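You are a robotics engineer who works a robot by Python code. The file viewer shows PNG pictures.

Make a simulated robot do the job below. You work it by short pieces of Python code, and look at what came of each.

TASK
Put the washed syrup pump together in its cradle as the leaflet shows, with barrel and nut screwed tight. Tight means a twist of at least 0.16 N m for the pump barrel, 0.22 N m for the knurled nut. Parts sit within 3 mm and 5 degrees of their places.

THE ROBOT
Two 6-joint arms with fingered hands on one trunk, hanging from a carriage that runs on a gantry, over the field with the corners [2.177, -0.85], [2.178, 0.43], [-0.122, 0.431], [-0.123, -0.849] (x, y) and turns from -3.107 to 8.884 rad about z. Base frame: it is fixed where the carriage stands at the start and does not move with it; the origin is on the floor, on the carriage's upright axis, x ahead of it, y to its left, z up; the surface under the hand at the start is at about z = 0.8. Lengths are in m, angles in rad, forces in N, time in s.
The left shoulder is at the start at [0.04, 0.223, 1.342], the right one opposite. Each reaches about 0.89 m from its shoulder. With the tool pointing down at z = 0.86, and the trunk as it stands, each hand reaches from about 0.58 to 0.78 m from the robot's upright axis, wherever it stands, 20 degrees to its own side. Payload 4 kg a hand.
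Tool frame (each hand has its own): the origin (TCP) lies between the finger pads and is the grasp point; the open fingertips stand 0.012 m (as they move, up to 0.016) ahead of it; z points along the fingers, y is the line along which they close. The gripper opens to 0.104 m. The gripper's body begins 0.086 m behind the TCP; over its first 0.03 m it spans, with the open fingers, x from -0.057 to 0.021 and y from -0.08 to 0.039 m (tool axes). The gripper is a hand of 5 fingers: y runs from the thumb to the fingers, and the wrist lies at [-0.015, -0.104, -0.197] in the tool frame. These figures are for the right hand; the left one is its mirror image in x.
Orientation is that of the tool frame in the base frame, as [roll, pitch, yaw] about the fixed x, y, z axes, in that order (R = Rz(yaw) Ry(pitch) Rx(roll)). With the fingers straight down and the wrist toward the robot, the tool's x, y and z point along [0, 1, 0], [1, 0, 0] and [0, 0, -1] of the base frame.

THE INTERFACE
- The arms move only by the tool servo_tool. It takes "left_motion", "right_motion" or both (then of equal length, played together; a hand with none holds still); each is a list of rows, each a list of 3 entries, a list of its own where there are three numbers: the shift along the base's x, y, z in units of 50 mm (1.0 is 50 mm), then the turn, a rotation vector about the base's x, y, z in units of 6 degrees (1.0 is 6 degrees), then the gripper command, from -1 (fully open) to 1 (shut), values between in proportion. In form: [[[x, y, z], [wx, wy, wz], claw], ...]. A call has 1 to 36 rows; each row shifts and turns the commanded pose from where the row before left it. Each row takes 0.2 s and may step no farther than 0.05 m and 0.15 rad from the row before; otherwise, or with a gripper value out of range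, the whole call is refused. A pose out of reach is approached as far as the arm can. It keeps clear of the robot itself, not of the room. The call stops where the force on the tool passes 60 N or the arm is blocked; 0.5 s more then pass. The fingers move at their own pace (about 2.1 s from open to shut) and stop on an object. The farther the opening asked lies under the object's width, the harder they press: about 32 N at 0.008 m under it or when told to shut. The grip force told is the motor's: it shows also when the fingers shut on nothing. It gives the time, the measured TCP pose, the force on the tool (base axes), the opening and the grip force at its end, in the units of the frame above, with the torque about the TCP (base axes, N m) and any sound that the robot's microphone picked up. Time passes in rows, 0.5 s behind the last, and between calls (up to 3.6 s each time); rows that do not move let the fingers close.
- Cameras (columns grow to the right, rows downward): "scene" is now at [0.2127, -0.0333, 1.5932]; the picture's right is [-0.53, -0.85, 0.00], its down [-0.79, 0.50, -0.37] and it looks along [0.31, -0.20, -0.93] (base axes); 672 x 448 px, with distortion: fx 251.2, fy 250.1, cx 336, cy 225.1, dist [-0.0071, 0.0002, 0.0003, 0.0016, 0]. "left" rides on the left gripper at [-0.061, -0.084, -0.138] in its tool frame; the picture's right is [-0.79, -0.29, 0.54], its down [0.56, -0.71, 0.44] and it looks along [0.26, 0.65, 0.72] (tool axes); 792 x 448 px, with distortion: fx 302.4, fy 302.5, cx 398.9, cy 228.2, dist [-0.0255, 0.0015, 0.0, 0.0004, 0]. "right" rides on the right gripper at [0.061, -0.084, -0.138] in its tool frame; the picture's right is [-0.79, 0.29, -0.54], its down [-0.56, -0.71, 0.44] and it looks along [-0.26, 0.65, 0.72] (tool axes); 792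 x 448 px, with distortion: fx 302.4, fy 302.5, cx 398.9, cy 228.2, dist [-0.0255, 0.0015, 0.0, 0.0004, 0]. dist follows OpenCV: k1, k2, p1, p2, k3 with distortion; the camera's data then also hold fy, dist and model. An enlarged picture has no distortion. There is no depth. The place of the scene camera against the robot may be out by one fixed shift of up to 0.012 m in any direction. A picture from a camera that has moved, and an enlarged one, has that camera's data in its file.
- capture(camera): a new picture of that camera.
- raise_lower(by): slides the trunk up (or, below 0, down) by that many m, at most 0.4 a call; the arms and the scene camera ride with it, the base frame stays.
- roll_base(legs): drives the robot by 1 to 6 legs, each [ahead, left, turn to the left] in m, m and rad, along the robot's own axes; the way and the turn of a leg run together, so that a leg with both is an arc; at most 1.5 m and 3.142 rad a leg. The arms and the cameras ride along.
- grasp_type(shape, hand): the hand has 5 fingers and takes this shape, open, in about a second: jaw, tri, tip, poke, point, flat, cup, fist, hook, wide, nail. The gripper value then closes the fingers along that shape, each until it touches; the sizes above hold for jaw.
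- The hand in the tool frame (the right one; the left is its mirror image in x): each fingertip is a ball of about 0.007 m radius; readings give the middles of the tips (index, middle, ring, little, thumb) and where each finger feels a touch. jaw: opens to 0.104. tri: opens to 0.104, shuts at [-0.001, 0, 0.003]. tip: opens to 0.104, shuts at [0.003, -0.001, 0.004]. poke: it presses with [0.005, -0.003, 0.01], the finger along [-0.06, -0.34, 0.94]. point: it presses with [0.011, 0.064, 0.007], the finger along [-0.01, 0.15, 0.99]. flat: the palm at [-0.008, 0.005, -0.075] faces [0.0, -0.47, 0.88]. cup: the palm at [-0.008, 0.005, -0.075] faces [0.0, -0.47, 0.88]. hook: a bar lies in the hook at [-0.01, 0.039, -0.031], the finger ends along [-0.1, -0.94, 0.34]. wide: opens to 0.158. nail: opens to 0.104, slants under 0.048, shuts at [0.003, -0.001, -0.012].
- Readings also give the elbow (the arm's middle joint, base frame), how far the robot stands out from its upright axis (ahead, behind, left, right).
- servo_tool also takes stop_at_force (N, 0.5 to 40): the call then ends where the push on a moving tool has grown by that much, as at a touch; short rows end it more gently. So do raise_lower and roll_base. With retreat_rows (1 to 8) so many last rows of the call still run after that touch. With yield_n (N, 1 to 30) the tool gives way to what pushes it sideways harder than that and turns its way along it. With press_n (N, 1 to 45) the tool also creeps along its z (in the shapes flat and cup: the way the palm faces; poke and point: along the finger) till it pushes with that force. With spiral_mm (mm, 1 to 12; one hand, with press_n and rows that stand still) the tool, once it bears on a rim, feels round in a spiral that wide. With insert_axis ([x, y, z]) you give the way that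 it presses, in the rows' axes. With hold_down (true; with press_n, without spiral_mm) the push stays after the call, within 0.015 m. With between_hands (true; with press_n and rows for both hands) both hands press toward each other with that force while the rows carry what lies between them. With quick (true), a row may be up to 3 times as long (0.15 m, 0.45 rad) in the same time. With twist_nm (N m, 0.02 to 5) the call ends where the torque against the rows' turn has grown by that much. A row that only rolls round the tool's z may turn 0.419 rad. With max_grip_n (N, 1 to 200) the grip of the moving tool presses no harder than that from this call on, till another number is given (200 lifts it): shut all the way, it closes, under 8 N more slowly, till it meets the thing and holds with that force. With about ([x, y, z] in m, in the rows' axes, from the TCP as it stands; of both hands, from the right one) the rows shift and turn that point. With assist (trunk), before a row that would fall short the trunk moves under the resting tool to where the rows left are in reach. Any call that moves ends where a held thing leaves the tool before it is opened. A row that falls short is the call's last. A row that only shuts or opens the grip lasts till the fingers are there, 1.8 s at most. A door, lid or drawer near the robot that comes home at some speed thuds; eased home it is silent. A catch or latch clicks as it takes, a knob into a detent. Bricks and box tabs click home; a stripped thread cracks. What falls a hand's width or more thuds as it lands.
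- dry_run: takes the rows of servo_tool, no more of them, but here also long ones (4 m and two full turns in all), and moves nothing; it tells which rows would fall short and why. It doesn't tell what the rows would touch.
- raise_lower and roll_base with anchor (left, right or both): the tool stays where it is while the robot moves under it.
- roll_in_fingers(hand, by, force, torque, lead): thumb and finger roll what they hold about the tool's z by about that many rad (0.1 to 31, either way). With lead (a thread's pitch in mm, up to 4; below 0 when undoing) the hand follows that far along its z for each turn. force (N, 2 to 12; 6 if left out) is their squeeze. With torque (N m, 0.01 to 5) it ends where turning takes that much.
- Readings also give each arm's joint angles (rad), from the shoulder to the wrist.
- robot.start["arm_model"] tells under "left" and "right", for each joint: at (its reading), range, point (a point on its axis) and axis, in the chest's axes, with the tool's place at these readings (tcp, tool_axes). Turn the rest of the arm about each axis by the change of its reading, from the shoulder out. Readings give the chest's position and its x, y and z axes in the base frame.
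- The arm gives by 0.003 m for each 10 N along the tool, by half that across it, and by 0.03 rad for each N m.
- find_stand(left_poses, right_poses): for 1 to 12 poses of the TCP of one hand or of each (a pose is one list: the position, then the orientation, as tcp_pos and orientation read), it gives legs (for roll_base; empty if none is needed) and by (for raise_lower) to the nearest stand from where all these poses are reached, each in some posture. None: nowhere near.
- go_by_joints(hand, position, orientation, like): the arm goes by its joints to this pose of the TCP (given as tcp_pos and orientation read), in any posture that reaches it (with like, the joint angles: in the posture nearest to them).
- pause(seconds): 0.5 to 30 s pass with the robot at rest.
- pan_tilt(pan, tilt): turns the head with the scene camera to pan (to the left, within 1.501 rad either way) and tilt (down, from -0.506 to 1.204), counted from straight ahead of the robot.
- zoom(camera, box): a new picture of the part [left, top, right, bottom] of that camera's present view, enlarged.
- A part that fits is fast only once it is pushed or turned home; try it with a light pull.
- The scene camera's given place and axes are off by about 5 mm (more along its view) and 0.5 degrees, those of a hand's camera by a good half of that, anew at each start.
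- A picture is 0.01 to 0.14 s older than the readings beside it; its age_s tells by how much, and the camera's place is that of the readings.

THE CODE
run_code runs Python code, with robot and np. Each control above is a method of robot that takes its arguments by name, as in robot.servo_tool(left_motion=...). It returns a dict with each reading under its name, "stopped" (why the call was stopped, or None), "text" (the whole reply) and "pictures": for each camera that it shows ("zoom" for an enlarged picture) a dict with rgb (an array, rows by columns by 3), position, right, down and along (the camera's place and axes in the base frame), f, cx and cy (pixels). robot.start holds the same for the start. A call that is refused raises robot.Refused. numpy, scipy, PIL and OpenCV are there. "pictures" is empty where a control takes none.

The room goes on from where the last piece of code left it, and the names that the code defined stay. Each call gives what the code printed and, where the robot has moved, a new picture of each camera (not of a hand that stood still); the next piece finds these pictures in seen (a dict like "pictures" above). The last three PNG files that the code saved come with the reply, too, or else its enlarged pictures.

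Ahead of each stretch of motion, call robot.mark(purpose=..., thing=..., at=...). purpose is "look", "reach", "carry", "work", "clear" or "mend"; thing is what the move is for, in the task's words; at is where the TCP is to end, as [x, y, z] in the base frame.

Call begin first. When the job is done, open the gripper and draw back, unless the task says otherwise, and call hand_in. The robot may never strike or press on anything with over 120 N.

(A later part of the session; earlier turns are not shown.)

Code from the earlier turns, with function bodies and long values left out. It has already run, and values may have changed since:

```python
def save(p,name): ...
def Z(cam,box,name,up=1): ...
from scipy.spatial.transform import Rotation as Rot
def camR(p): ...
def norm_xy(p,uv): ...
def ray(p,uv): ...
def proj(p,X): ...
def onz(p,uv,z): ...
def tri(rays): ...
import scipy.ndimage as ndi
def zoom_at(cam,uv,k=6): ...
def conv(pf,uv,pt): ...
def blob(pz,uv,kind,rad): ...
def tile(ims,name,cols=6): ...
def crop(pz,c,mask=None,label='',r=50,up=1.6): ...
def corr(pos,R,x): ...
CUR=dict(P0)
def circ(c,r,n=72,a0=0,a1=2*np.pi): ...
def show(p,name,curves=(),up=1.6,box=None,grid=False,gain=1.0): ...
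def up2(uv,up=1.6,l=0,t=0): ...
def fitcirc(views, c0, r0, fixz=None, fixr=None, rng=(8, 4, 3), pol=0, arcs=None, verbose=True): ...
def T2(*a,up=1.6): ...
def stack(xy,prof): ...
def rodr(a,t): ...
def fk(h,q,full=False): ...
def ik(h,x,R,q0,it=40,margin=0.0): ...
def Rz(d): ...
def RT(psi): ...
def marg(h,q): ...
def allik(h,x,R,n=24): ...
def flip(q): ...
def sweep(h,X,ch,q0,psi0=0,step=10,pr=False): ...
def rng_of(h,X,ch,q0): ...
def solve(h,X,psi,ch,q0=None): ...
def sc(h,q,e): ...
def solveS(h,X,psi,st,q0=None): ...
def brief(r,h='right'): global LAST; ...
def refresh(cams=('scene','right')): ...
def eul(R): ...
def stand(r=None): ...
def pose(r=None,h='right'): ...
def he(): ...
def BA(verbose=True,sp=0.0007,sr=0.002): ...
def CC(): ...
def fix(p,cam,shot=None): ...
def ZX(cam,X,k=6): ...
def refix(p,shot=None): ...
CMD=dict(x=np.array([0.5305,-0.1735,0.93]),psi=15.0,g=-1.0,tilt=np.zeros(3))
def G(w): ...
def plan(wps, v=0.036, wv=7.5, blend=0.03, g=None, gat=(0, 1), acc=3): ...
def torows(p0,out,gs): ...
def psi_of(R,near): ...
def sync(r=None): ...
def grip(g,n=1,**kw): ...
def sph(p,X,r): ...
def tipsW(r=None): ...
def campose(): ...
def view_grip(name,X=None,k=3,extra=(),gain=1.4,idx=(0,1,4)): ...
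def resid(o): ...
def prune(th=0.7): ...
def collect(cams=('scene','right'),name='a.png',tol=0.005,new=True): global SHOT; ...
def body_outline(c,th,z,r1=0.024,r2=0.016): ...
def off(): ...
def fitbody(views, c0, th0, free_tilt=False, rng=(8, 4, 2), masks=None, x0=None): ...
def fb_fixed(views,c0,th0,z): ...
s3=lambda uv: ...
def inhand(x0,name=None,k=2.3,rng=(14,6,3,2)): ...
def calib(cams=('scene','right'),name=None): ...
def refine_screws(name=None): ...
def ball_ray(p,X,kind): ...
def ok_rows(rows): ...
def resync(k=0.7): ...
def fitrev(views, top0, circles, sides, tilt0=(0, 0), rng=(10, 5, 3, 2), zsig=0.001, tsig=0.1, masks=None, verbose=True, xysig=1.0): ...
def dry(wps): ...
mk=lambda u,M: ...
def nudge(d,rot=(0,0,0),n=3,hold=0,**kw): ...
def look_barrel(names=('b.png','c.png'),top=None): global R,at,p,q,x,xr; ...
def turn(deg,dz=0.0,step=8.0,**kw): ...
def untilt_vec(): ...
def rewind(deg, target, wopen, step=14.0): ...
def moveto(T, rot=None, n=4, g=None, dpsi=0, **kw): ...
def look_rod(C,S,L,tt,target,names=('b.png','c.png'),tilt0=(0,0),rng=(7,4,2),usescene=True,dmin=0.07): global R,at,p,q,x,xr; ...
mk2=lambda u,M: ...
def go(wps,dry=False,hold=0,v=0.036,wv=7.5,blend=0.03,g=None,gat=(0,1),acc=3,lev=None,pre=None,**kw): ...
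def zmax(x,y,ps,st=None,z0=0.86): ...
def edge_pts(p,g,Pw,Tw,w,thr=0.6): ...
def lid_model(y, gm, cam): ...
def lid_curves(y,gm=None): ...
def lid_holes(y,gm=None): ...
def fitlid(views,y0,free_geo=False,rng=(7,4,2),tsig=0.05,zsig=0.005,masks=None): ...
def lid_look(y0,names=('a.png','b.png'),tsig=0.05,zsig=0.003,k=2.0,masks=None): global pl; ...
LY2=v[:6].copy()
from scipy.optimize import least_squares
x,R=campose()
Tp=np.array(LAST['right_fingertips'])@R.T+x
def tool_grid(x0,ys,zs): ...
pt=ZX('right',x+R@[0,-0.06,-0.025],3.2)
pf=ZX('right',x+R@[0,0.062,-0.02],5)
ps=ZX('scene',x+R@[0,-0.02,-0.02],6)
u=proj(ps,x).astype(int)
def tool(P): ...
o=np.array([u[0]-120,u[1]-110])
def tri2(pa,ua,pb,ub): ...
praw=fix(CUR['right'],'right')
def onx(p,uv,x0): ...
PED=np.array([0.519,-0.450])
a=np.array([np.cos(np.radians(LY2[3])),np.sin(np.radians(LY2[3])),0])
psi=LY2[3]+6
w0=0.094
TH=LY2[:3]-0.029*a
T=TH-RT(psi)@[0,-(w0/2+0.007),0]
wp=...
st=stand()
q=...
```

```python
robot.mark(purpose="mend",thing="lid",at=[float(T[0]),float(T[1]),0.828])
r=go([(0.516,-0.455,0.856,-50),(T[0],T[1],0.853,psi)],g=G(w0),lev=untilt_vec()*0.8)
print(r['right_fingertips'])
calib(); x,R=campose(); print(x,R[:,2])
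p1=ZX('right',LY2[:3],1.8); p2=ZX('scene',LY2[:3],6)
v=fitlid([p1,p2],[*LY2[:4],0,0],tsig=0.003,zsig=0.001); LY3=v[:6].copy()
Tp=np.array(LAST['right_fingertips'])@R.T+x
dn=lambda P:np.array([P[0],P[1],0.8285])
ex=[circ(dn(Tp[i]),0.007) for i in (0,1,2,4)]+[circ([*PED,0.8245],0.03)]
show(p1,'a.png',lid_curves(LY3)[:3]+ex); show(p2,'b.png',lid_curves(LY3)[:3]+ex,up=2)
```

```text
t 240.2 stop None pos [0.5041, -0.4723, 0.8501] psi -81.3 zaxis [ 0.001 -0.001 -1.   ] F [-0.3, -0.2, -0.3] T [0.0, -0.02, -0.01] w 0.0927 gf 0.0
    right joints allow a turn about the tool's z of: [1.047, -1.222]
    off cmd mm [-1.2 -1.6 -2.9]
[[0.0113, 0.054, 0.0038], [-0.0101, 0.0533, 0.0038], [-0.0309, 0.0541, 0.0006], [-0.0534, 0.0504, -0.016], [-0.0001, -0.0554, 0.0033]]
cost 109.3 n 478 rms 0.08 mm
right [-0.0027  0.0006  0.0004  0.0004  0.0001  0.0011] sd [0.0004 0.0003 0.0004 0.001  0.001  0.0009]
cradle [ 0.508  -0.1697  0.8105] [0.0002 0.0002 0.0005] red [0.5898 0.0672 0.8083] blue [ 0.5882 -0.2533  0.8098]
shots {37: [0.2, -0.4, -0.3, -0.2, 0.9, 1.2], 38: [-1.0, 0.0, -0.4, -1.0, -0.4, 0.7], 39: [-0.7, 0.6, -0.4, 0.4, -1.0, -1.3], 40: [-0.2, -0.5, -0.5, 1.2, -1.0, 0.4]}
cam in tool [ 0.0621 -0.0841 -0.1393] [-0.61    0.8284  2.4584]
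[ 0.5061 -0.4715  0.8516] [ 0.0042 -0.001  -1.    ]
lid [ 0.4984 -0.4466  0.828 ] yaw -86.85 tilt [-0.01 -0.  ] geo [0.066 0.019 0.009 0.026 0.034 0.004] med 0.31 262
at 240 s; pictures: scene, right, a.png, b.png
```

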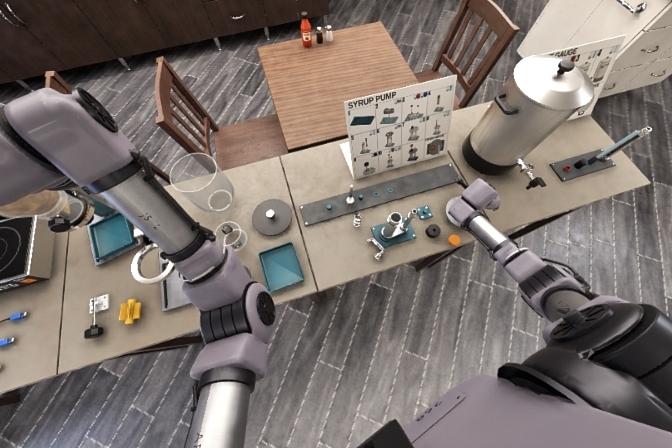

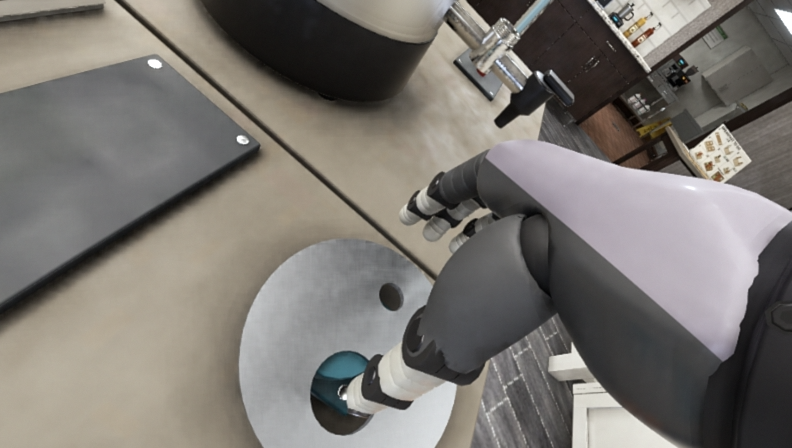

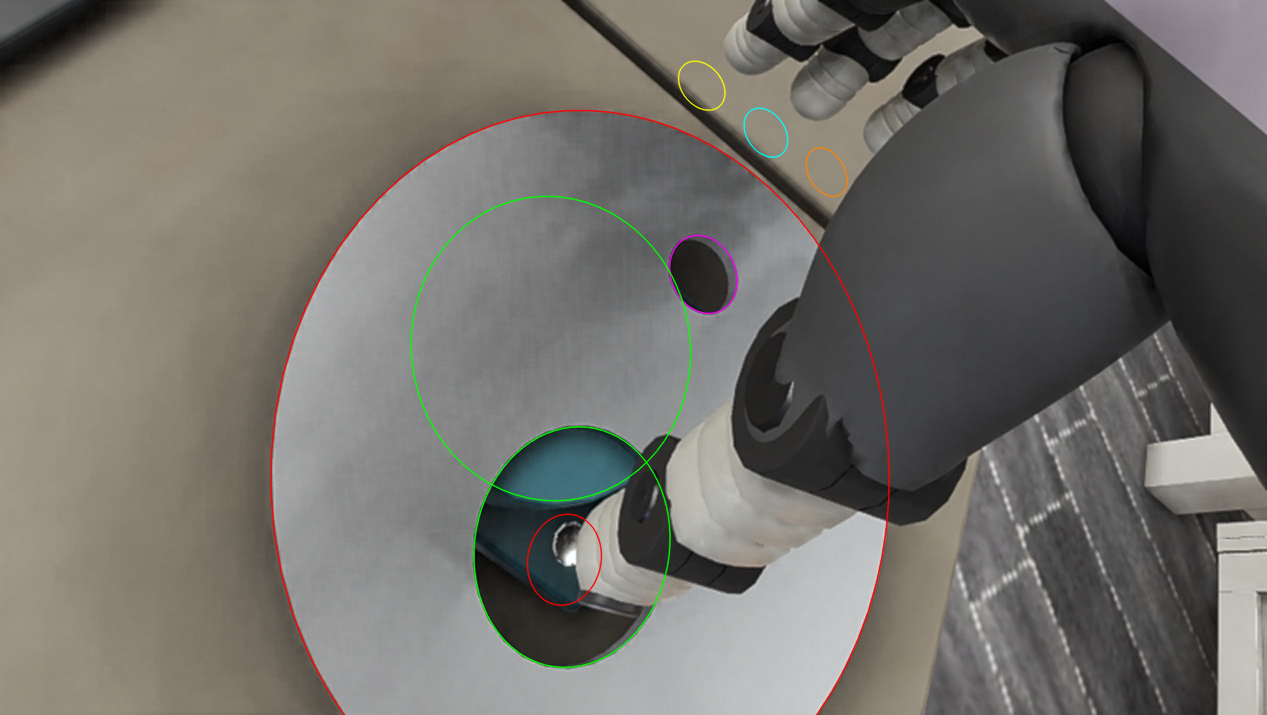

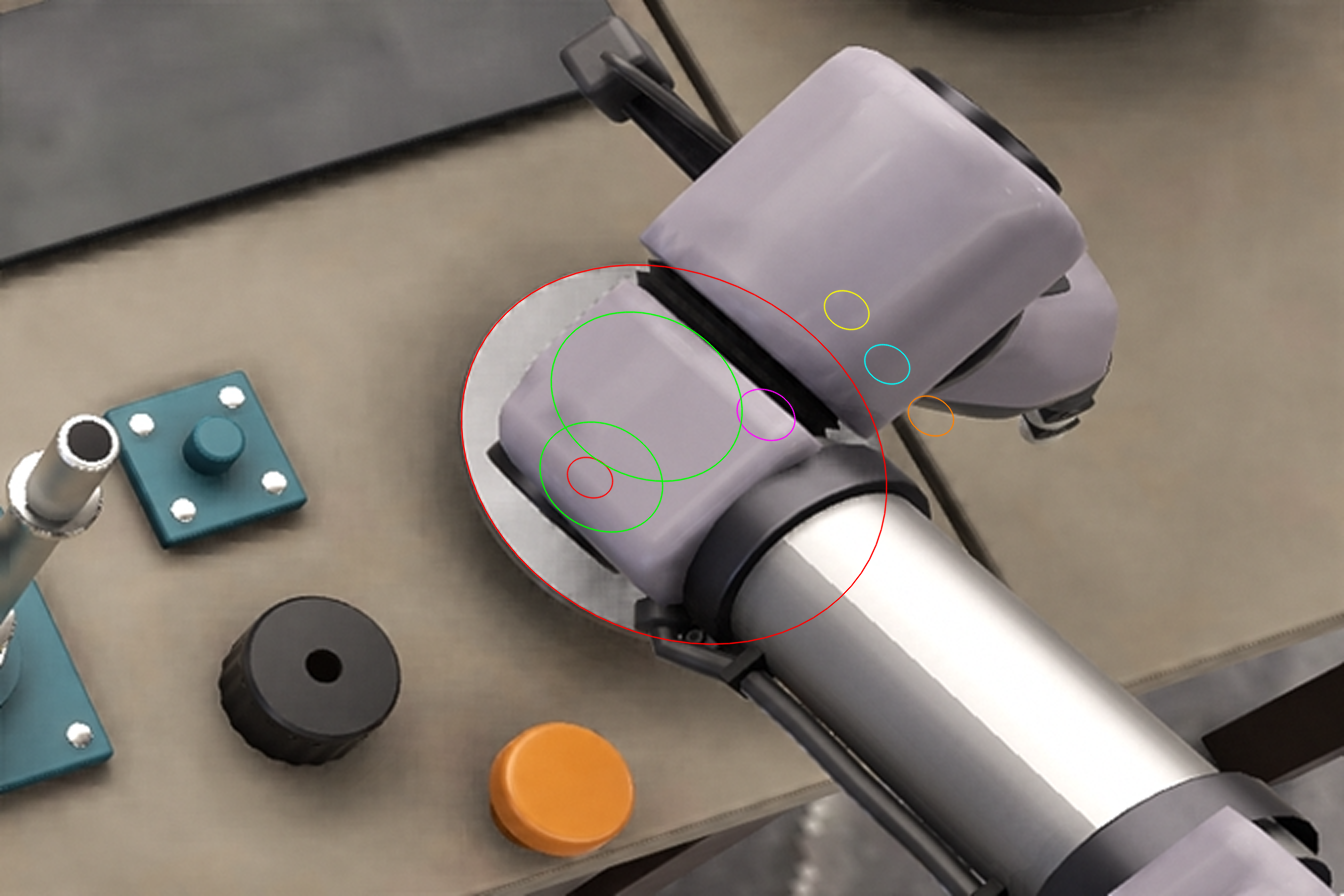

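```python
a=np.array([np.cos(np.radians(LY3[3])),np.sin(np.radians(LY3[3])),0])
T=LY3[:3]-0.029*a-RT(-81.3)@[0,-0.0548,0]; T[2]=0.8283; print(T)
r=moveto(T,n=4)
calib(); x,R=campose(); print(x,R[:,2],'err',x-T)
d=T-x; d=d+np.array([0.0005,0.009,0])
ws=[0.088,0.082,0.076,0.070,0.064]
rows=[[(d/4/0.05*(i<4)).round(5).tolist(),[0,0,0],G(w)] for i,w in enumerate(ws)]+[[[0,0,0],[0,0,0],G(0.064)]]
assert np.linalg.norm(T-x)<0.004
r=brief(robot.servo_tool(right_motion=rows,max_grip_n=9)); CMD['g']=G(0.064); CMD['x']=x+d; print(r['right_fingertips'])
calib(); x,R=campose()
y0=np.array([*(x+R@[0,-0.0365,0]+0.007*a),LY3[3],0,0]); y0[2]=0.8283
pl=ZX('right',y0[:3],1.7); v=fitlid([pl],y0,rng=(12,7,4,2),tsig=0.02,zsig=0.001); LY4=v[:6].copy(); print('in tool',R.T@(LY4[:3]-x))
show(pl,'a.png',lid_curves(LY4)[:3]+[circ([*PED,0.8245],0.03)])
```

```text
[ 0.5051 -0.4718  0.8283]
t 241.3 stop None pos [0.5053, -0.4707, 0.829] psi -81.3 zaxis [ 0.002  0.002 -1.   ] F [0.1, -0.8, -0.2] T [-0.01, 0.01, -0.01] w 0.0927 gf 0.0
    right joints allow a turn about the tool's z of: [0.873, -1.047]
cost 110.2 n 488 rms 0.08 mm
right [-0.0027  0.0006  0.0004  0.0004  0.0001  0.0011] sd [0.0004 0.0003 0.0004 0.001  0.001  0.0009]
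cradle [ 0.508  -0.1697  0.8105] [0.0002 0.0002 0.0005] red [0.5898 0.0672 0.8083] blue [ 0.5882 -0.2533  0.8098]
shots {38: [-1.0, 0.0, -0.4, -1.0, -0.4, 0.7], 39: [-0.7, 0.6, -0.4, 0.4, -1.1, -1.3], 40: [-0.2, -0.5, -0.5, 1.2, -0.9, 0.4], 41: [0.0, -0.1, -0.1, 0.2, -0.0, 0.1]}
cam in tool [ 0.0605 -0.0833 -0.1379] [-0.6108  0.8289  2.4545]
[ 0.5051 -0.4713  0.8291] [ 0.0018  0.0015 -1.    ] err [-0.      0.0005  0.0008]
t 244.4 stop None pos [0.5047, -0.4635, 0.8275] psi -81.3 zaxis [ 0.002 -0.    -1.   ] F [-0.3, 1.5, -0.3] T [-0.09, -0.02, 0.01] w 0.0725 gf 9.1
    right joints allow a turn about the tool's z of: [0.873, -1.047]
    right_mean force: [-0.12, 1.34, 0.08]
    right_touch: [[0.0079, 0.0328, 0.0034], [-0.01, 0.0349, 0.0034], [-0.0276, 0.0295, 0.0002], -, [0.0016, -0.0376, 0.004]]
[[0.0087, 0.0381, 0.0035], [-0.0111, 0.0401, 0.0034], [-0.0292, 0.0364, 0.0007], [-0.0508, 0.0346, -0.0117], [0.0003, -0.0425, 0.004]]
cost 110.9 n 497 rms 0.08 mm
right [-0.0027  0.0006  0.0005  0.0004  0.0001  0.001 ] sd [0.0004 0.0003 0.0004 0.001  0.001  0.0009]
cradle [ 0.5081 -0.1698  0.8105] [0.0002 0.0002 0.0005] red [0.5897 0.0672 0.8083] blue [ 0.5882 -0.2533  0.8098]
shots {39: [-0.7, 0.6, -0.4, 0.5, -1.0, -1.3], 40: [-0.2, -0.5, -0.5, 1.3, -1.0, 0.5], 41: [0.0, -0.1, -0.1, 0.3, -0.1, 0.2], 42: [-0.1, 0.4, 0.2, -0.7, 0.2, -0.5]}
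cam in tool [ 0.0625 -0.0836 -0.1381] [-0.611   0.8298  2.4571]
lid [ 0.4969 -0.4328  0.8289] yaw -87.17 tilt [-0.06 -1.25] geo [0.066 0.019 0.009 0.026 0.034 0.004] med 0.32 155
in tool [-0.0044 -0.0314 -0.0016]
at 244 s; pictures: scene, right, a.png
```

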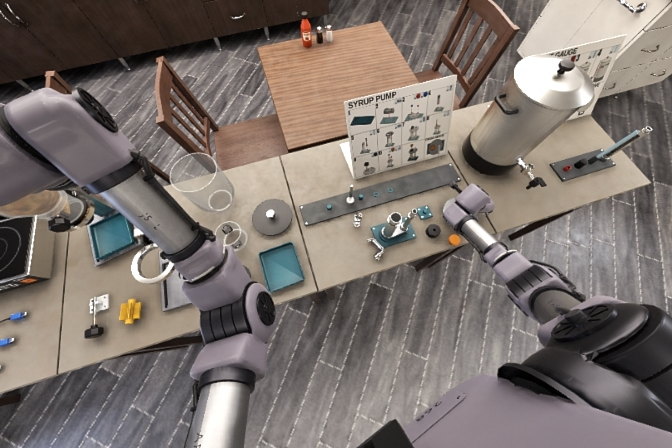

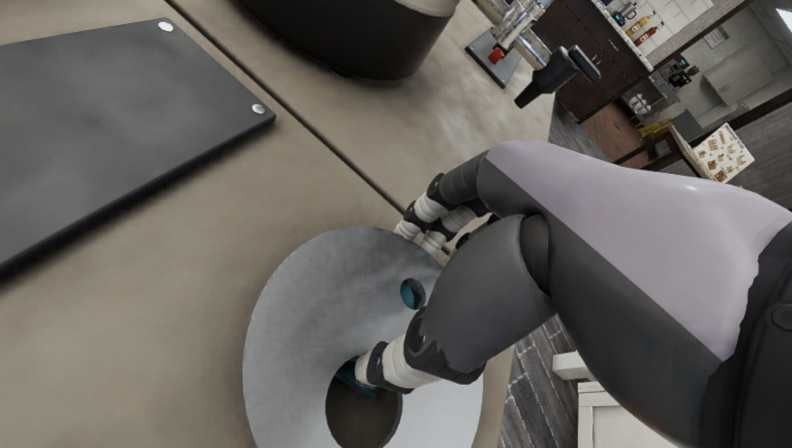

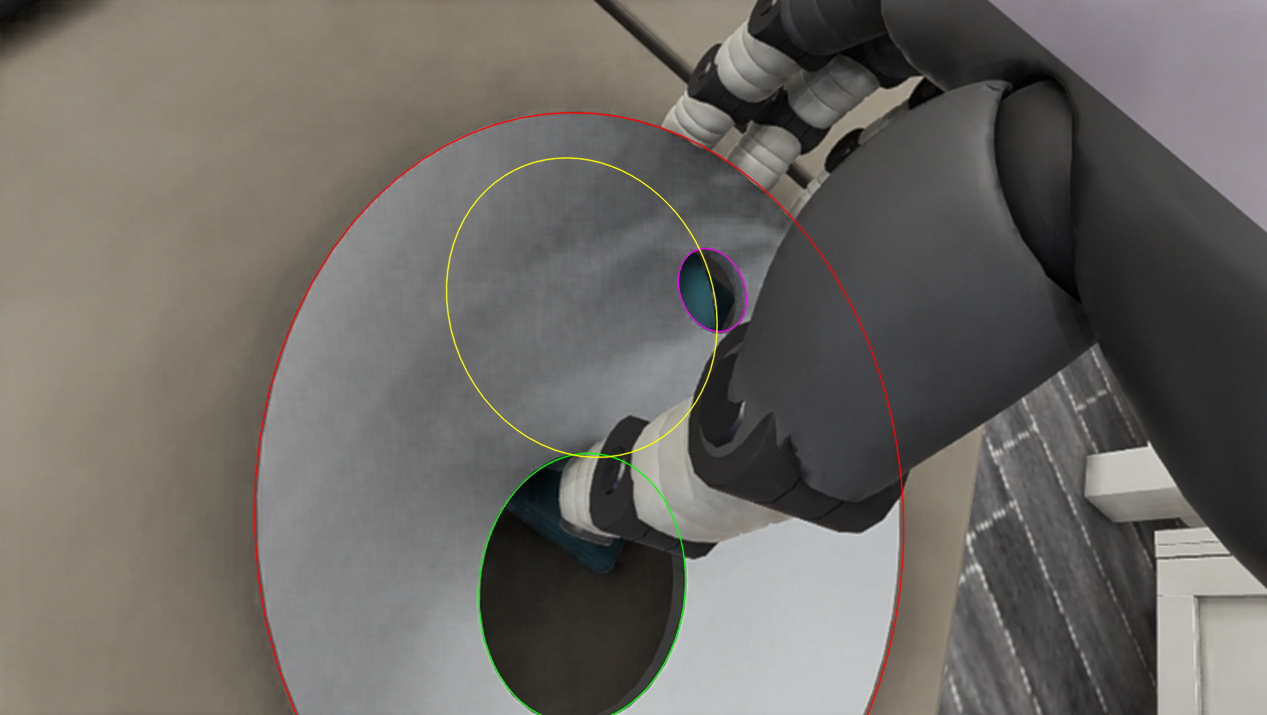

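```python
g=G(0.053)
rows=[[[0,0,0],[0,0,0],g],[[0,0.02,0.06],[0,0,0],g],[[0,0.02,0.1],[0,0,0],g],[[0,0.02,0.08],[0,0,0],g]]+[[[0,0,0],[0,0,0],g]]*3
robot.mark(purpose="carry",thing="lid",at=[0.508,-0.199,0.974])
r=brief(robot.servo_tool(right_motion=rows,max_grip_n=30)); CMD['g']=g; CMD['x']=CMD['x']+[0,0.003,0.012]; print(r['right_fingertips'])
calib(); x,R=campose()
y0=np.array([*(x+R@[-0.0044,-0.0314,-0.0016]),LY4[3],0,0])
pl=ZX('right',y0[:3],1.7); v=fitlid([pl],y0,rng=(12,7,4,2),tsig=0.1,zsig=0.003); LY5=v[:6].copy(); print('in tool',R.T@(LY5[:3]-x),x,R[:,2])
show(pl,'a.png',lid_curves(LY5))
```

```text
t 247.0 stop None pos [0.5062, -0.4585, 0.8395] psi -81.3 zaxis [ 0.002  0.002 -1.   ] F [-0.5, -0.5, -0.3] T [0.02, 0.02, 0.04] w 0.0327 gf 0.6
    right joints allow a turn about the tool's z of: [1.047, -1.222]
    right_mean force: [0.01, -0.02, 0.49]
    right_touch: [[0.0084, 0.0249, -0.0543], -, -, -, [0.0028, -0.0245, -0.0085]]
[[0.0081, 0.0193, 0.0042], [-0.01, 0.019, 0.0045], [-0.0279, 0.0271, 0.0002], [-0.0514, 0.0355, -0.0123], [-0.0002, -0.027, 0.0031]]
cost 111.7 n 507 rms 0.08 mm
right [-0.0027  0.0006  0.0005  0.0004  0.0001  0.001 ] sd [0.0004 0.0003 0.0004 0.0009 0.001  0.0009]
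cradle [ 0.5081 -0.1698  0.8105] [0.0002 0.0002 0.0005] red [0.5897 0.0672 0.8083] blue [ 0.5882 -0.2534  0.8098]
shots {40: [-0.2, -0.5, -0.5, 1.3, -1.0, 0.5], 41: [0.0, -0.1, -0.1, 0.3, -0.1, 0.2], 42: [-0.1, 0.4, 0.2, -0.7, 0.2, -0.5], 43: [-0.0, 0.0, -0.0, -0.0, -0.1, -0.1]}
cam in tool [ 0.0609 -0.0823 -0.1378] [-0.6115  0.8299  2.4565]
lid [ 0.4965 -0.4313  0.8413] yaw -86.58 tilt [-2.98  3.76] geo [0.066 0.019 0.009 0.026 0.034 0.004] med 0.52 43
in tool [-0.0054 -0.0298 -0.0019] [ 0.5064 -0.4599  0.8394] [ 0.0023  0.001  -1.    ]
at 247 s; pictures: scene, right, a.png
```

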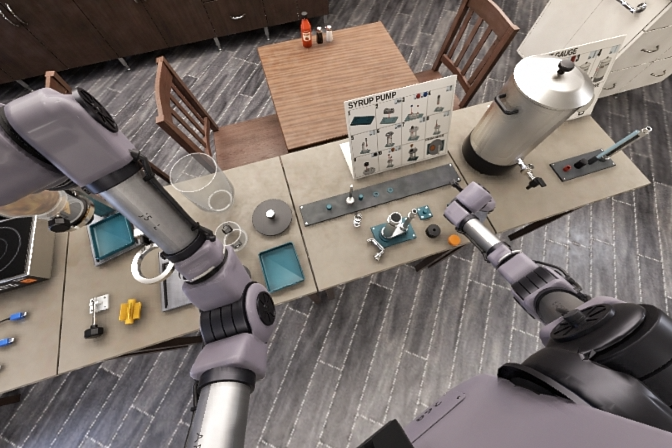

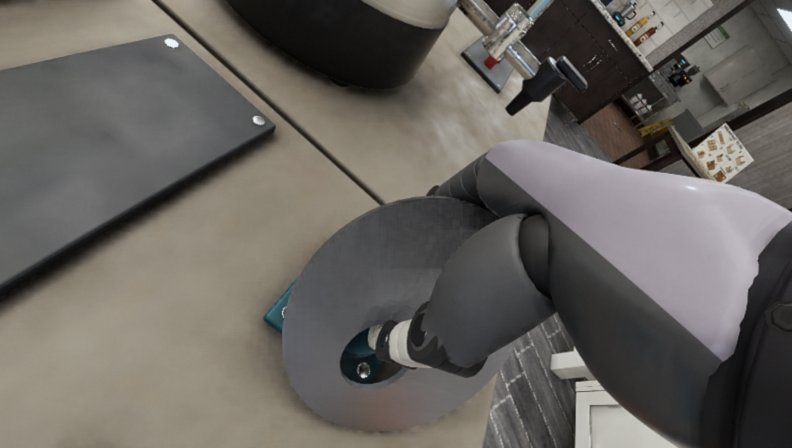

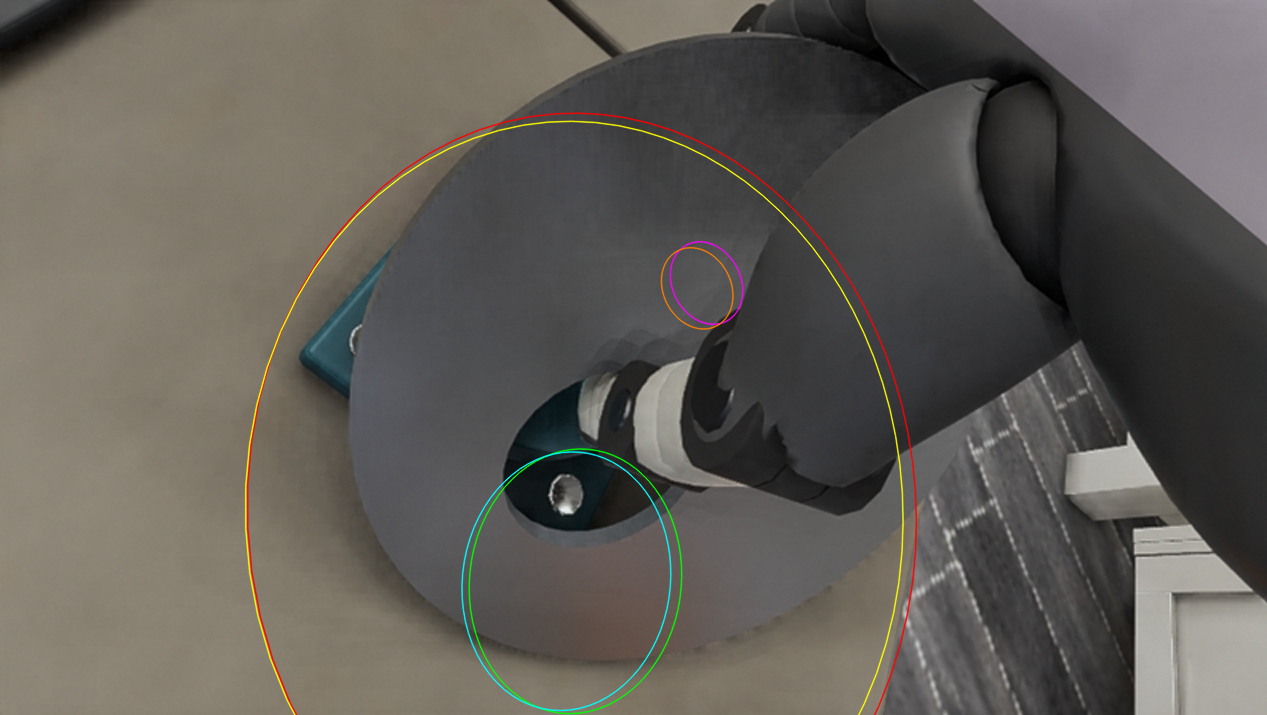

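```python
x,R=campose()
p2=ZX('scene',np.array([0.5,-0.43,0.83]),6)
pl=ZX('right',np.array([0.5,-0.44,0.845]),1.6)
best=[]
Gs=ndi.gaussian_filter(np.asarray(pl['rgb']).astype(float),(1,1,0))
tb=x+R@[0.0028,-0.0245,-0.0085]; ib=x+R@[0.0084,0.0249,-0.0543]; print(tb,ib,np.degrees(np.arctan2(ib[2]-tb[2],np.linalg.norm((ib-tb)[:2]))))
y0=np.array([0.4995,-0.4405,0.853,-87,np.radians(-42),0])
show(pl,'a.png',lid_curves(y0)[:3],gain=1.5); show(p2,'b.png',lid_curves(y0)[:3],up=2)
print(proj(pl,y0[:3]))
```

```text
[ 0.5054 -0.4353  0.8479] [ 0.5183 -0.4833  0.8937] 42.63044238551883
[412.1902 239.931 ]
at 247 s; pictures: a.png, b.png
```

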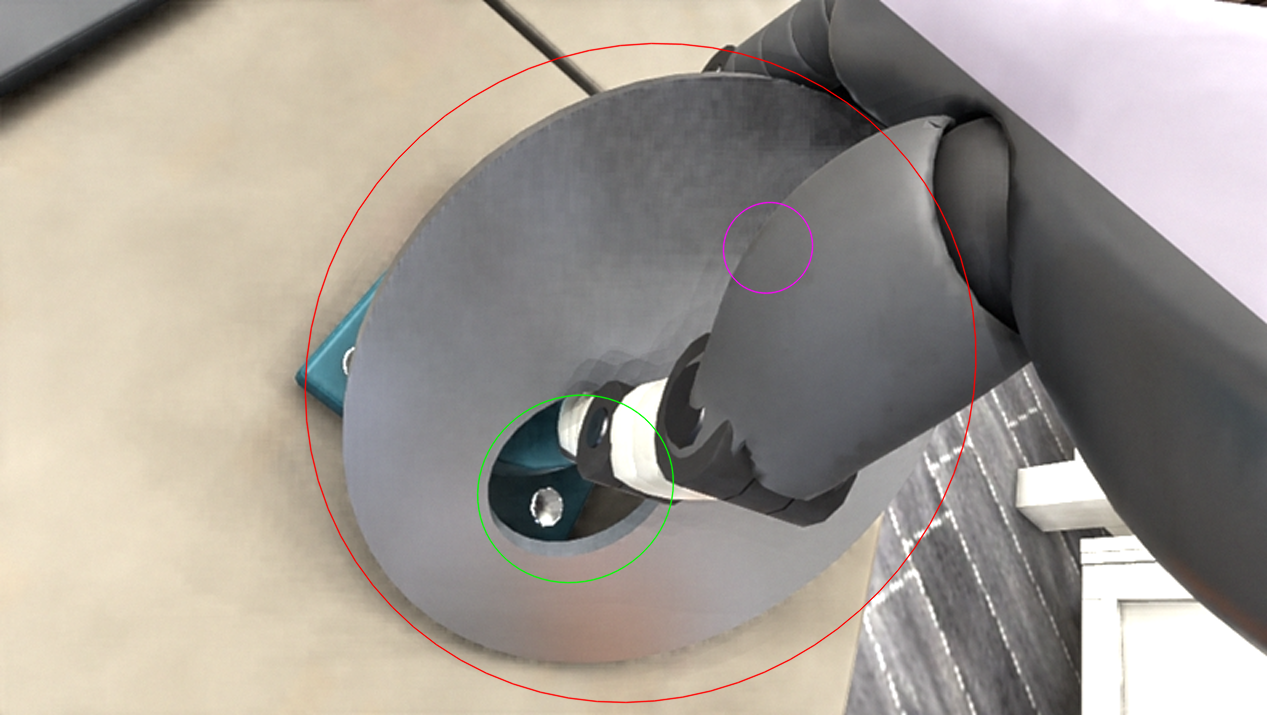

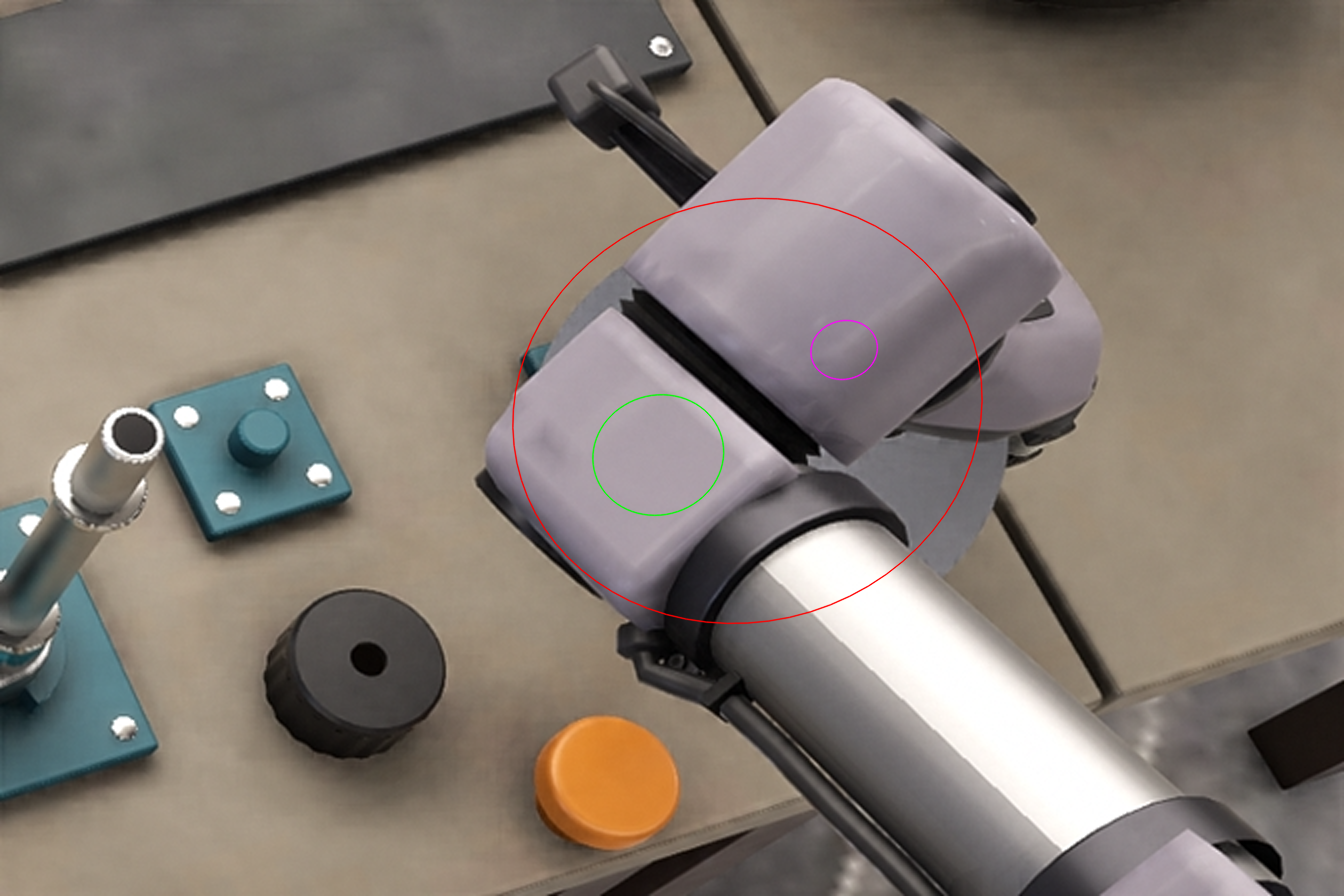

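```python
rim=np.array([(345,440),(360,330),(420,225),(520,133),(620,87),(720,72),(360,520),(420,605),(500,648),(590,661),(680,648),(780,603),(860,540)])/1.6
hole=np.array([(486,495),(505,445),(550,405),(510,543),(560,555),(620,540),(655,512)])/1.6
rim2=np.array([(1006,445),(1000,490),(975,540),(945,575),(560,325),(585,288),(620,268)])/2
def dcur(p,C,U):
    u=proj(p,C); A=u[:-1];B=u[1:]; d=B-A; out=[]
    for q_ in U:
        t=np.clip(((q_-A)*d).sum(1)/(d*d).sum(1),0,1); out.append(np.linalg.norm(A+t[:,None]*d-q_,axis=1).min())
    return np.array(out)
def f(y):
    c=lid_curves(y); return np.concatenate([dcur(pl,c[0],rim),dcur(pl,c[1],hole),dcur(p2,c[0],rim2)])
res=[]
for tx in(-30,-50,-65):
    for ty in(-20,0,20):
        s=least_squares(f,[0.4995,-0.4405,0.853,-87,np.radians(tx),np.radians(ty)],x_scale=[1e-3]*3+[1,0.02,0.02],loss='soft_l1'); res.append((s.cost,s.x))
res.sort(key=lambda t:t[0]); print([(round(c,1),y.round(3)) for c,y in res[:3]])
v=fitlid([pl],res[0][1],rng=(4,3,2),tsig=0.2,zsig=0.01); LY6=v[:6].copy()
c=lid_curves(LY6); low=c[3][c[3][:,2].argmin()]; hi=c[0][c[0][:,2].argmax()]; print('low',low,'high',hi,'holes',lid_holes(LY6))
Rm=Rot.from_rotvec([LY6[4],LY6[5],0]).as_matrix()@Rz(LY6[3]); print('normal',Rm[:,2],'axis',Rm[:,0])
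pc=circ([*PED,0.8243],0.03); dd=(pc-LY6[:3])@Rm[:,2]+0.004; print('stand edge to lid bottom',dd.max(),pc[dd.argmax()])
Tp=np.array(LAST['right_fingertips'])@R.T+x
print('tips in lid frame',((Tp-LY6[:3])@Rm).round(4)); print('touch',((np.array([tb,ib])-LY6[:3])@Rm).round(4)); print(Tp)
show(pl,'a.png',c,gain=1.5); show(p2,'b.png',c[:3],up=2)
```

```text
[(np.float64(11.1), array([  0.491,  -0.445,   0.851, -98.026,  -0.735,  -0.293])), (np.float64(11.1), array([  0.491,  -0.445,   0.851, -98.026,  -0.735,  -0.293])), (np.float64(11.1), array([  0.491,  -0.445,   0.851, -98.026,  -0.735,  -0.293]))]
lid [ 0.491  -0.444   0.8511] yaw -99.39 tilt [-42.18 -17.83] geo [0.066 0.019 0.009 0.026 0.034 0.004] med 0.28 131
low [ 0.4735 -0.4045  0.801 ] high [ 0.5069 -0.4872  0.8984] holes (array([ 0.4989, -0.4271,  0.8326]), array([ 0.4831, -0.4721,  0.8689]))
normal [-0.2791  0.6602  0.6973] axis [-0.2628 -0.7509  0.6059]
stand edge to lid bottom -0.005027211973771324 [ 0.508  -0.4221  0.8243]
tips in lid frame [[ 0.0088  0.0187 -0.0408]
 [ 0.0151  0.0021 -0.0376]
 [ 0.0301 -0.0114 -0.0372]
 [ 0.0523 -0.0267 -0.0302]
 [-0.02    0.0045 -0.0064]]
touch [[-0.0123  0.012  -0.0006]
 [ 0.0481  0.0421 -0.004 ]]
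[[ 0.5173 -0.4778  0.8352]
 [ 0.4994 -0.4802  0.8348]
 [ 0.4829 -0.4909  0.8391]
 [ 0.4609 -0.5028  0.8515]
 [ 0.5021 -0.4333  0.8363]]
at 247 s; pictures: a.png, b.png
```

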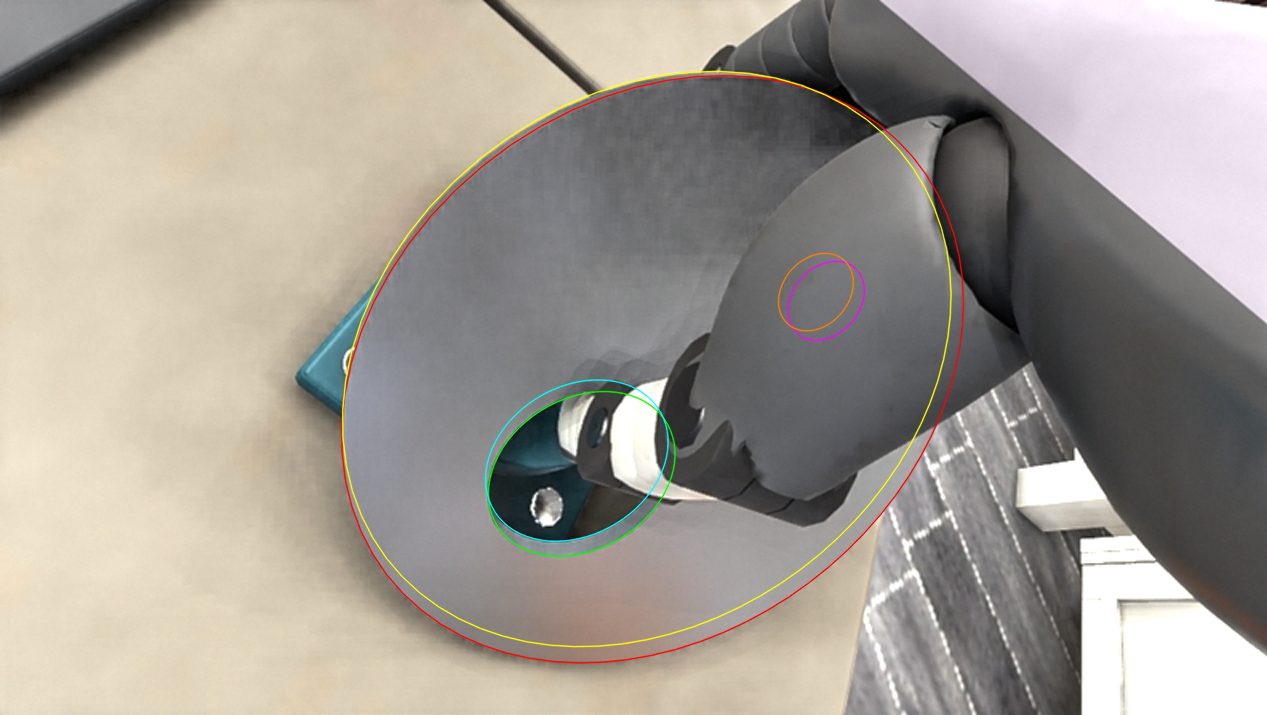

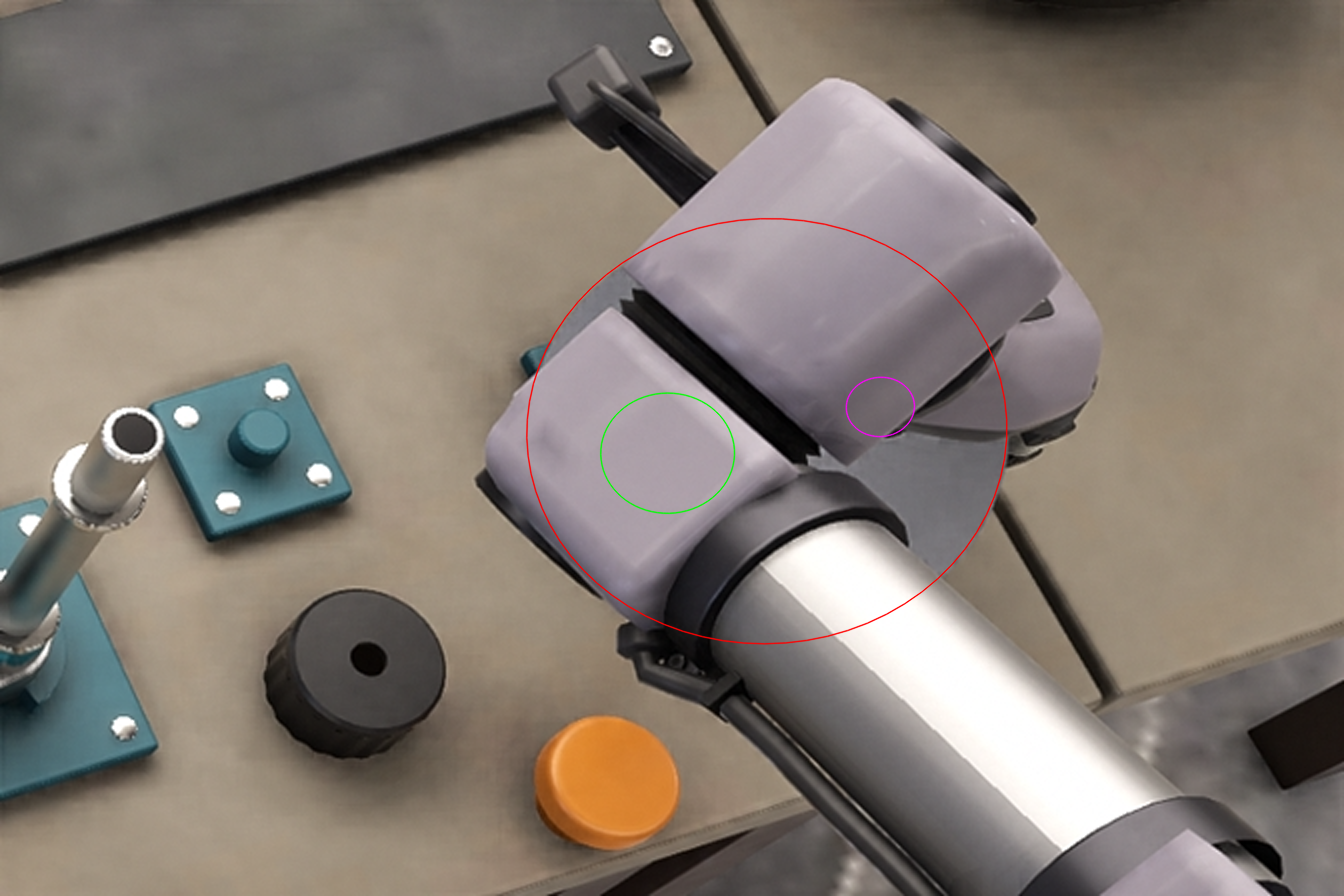

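```python
robot.mark(purpose="mend",thing="lid",at=[0.525,-0.479,0.842])
sync()
r=nudge([0.016,0.004,0],n=4,stop_at_force=6,max_grip_n=8)
print(r['right_fingertips'])
calib(); x,R=campose()
y0=LY6.copy(); y0[:3]+=[0.014,0.003,0]
pl=ZX('right',y0[:3],1.6); v=fitlid([pl],y0,rng=(25,15,7,4,2),tsig=0.3,zsig=0.01); LY7=v[:6].copy()
c=lid_curves(LY7); print('low',c[3][c[3][:,2].argmin()],'high',c[0][c[0][:,2].argmax()])
show(pl,'a.png',c[:3]+[circ([*PED,0.8245],0.03)],gain=1.5)
```

```text
t 248.3 stop None pos [0.5203, -0.4557, 0.8388] psi -81.3 zaxis [ 0.002  0.002 -1.   ] F [-1.0, -0.4, 0.0] T [0.03, -0.05, 0.01] w 0.034 gf 0.4
    right joints allow a turn about the tool's z of: [0.873, -1.222]
    right_touch: [[0.0074, 0.0252, -0.0513], -, -, [-0.0476, 0.0263, -0.0391], [0.0014, -0.0263, -0.0088]]
[[0.0081, 0.0193, 0.0042], [-0.01, 0.019, 0.0045], [-0.0279, 0.0271, 0.0002], [-0.0527, 0.0408, -0.0121], [0.0001, -0.0279, 0.0032]]
cost 116.6 n 517 rms 0.08 mm
right [-0.0027  0.0006  0.0004  0.0003  0.0002  0.0013] sd [0.0004 0.0003 0.0004 0.0009 0.001  0.0009]
cradle [ 0.508  -0.1698  0.8105] [0.0002 0.0002 0.0005] red [0.5898 0.0672 0.8083] blue [ 0.5881 -0.2534  0.8098]
shots {41: [0.1, -0.1, 0.0, 0.1, 0.1, 0.2], 42: [0.0, 0.4, 0.3, -0.9, 0.4, -0.5], 43: [0.0, 0.1, 0.1, -0.2, 0.2, -0.1], 44: [-0.7, -0.7, -1.0, 2.0, -2.2, 0.1]}
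cam in tool [ 0.059  -0.0839 -0.1373] [-0.6142  0.8305  2.4568]
lid [ 0.504  -0.4371  0.8512] yaw -104.10 tilt [-39.3  -18.35] geo [0.066 0.019 0.009 0.026 0.034 0.004] med 0.41 129
low [ 0.486  -0.3956  0.803 ] high [ 0.5258 -0.4798  0.8965]
at 248 s; pictures: scene, right, a.png
```

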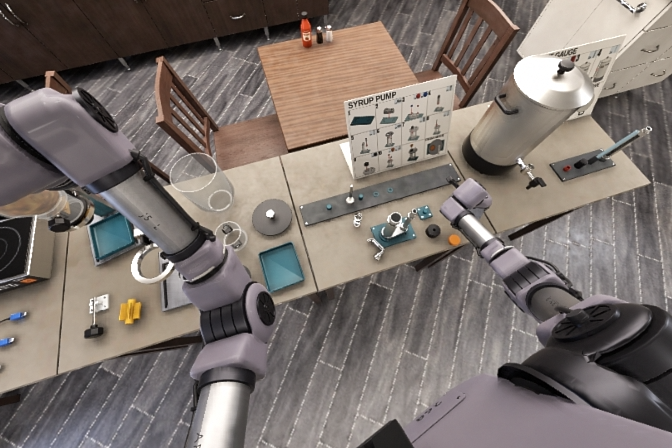

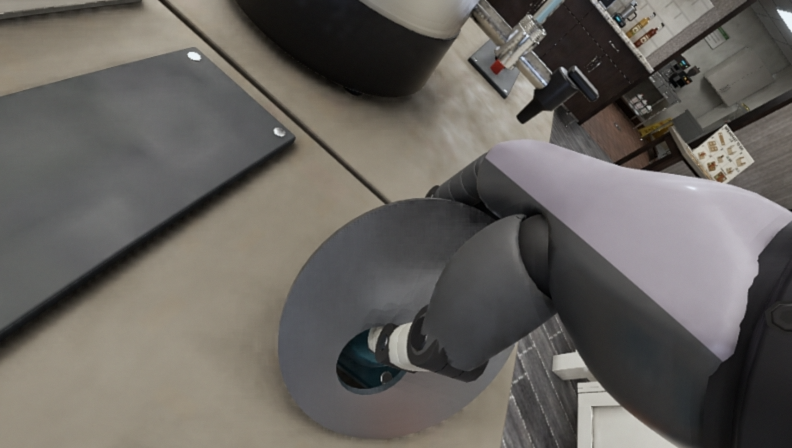

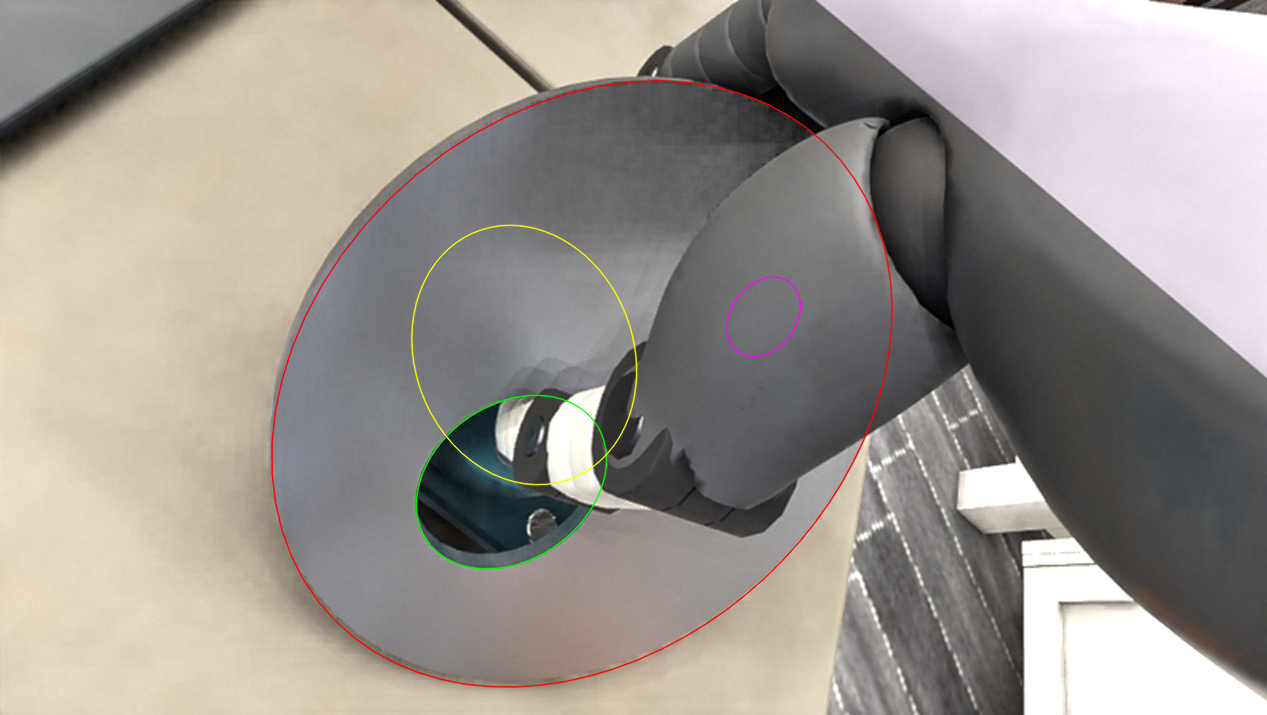

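```python
ws=[0.058,0.064,0.070,0.076,0.082,0.088,0.094,0.100,0.104]
d=np.array([0.002,-0.017,0.003])
rows=[[(d/len(ws)/0.05).round(5).tolist(),[0,0,0],G(w)] for w in ws]+[[[0,0,0],[0,0,0],G(0.104)]]*2
r=brief(robot.servo_tool(right_motion=rows)); CMD['g']=G(0.104); CMD['x']=CMD['x']+d; print(r['right_fingertips'])
calib(); x,R=campose()
pl=ZX('right',np.array([0.512,-0.45,0.828]),1.6); show(pl,'a.png',[circ([*PED,0.8245],0.03),circ([0.5116,-0.45,0.8283],0.066)],gain=1.2)
```

```text
t 251.0 stop None pos [0.5236, -0.4728, 0.8426] psi -81.3 zaxis [ 0.002 -0.    -1.   ] F [-0.2, 0.8, 0.2] T [0.01, -0.01, 0.03] w 0.1072 gf 0.0
    right joints allow a turn about the tool's z of: [0.873, -1.047]
    right_mean force: [-0.04, -0.5, -0.11]
[[0.0111, 0.0575, 0.0034], [-0.01, 0.0588, 0.0046], [-0.0309, 0.0613, -0.001], [-0.058, 0.0684, -0.0297], [-0.0001, -0.0617, 0.0001]]
cost 117.7 n 527 rms 0.08 mm
right [-0.0027  0.0006  0.0004  0.0003  0.0002  0.0012] sd [0.0004 0.0003 0.0004 0.0009 0.001  0.0009]
cradle [ 0.508  -0.1698  0.8105] [0.0002 0.0002 0.0005] red [0.5898 0.0672 0.8083] blue [ 0.5882 -0.2534  0.8098]
shots {42: [0.0, 0.4, 0.3, -0.9, 0.3, -0.5], 43: [0.0, 0.1, 0.1, -0.2, 0.1, -0.0], 44: [-0.7, -0.8, -1.1, 2.1, -2.3, 0.1], 45: [0.1, 0.3, 0.3, -0.6, 0.5, -0.2]}
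cam in tool [ 0.0609 -0.083  -0.1382] [-0.611   0.8282  2.4573]
at 251 s; pictures: scene, right, a.png
```

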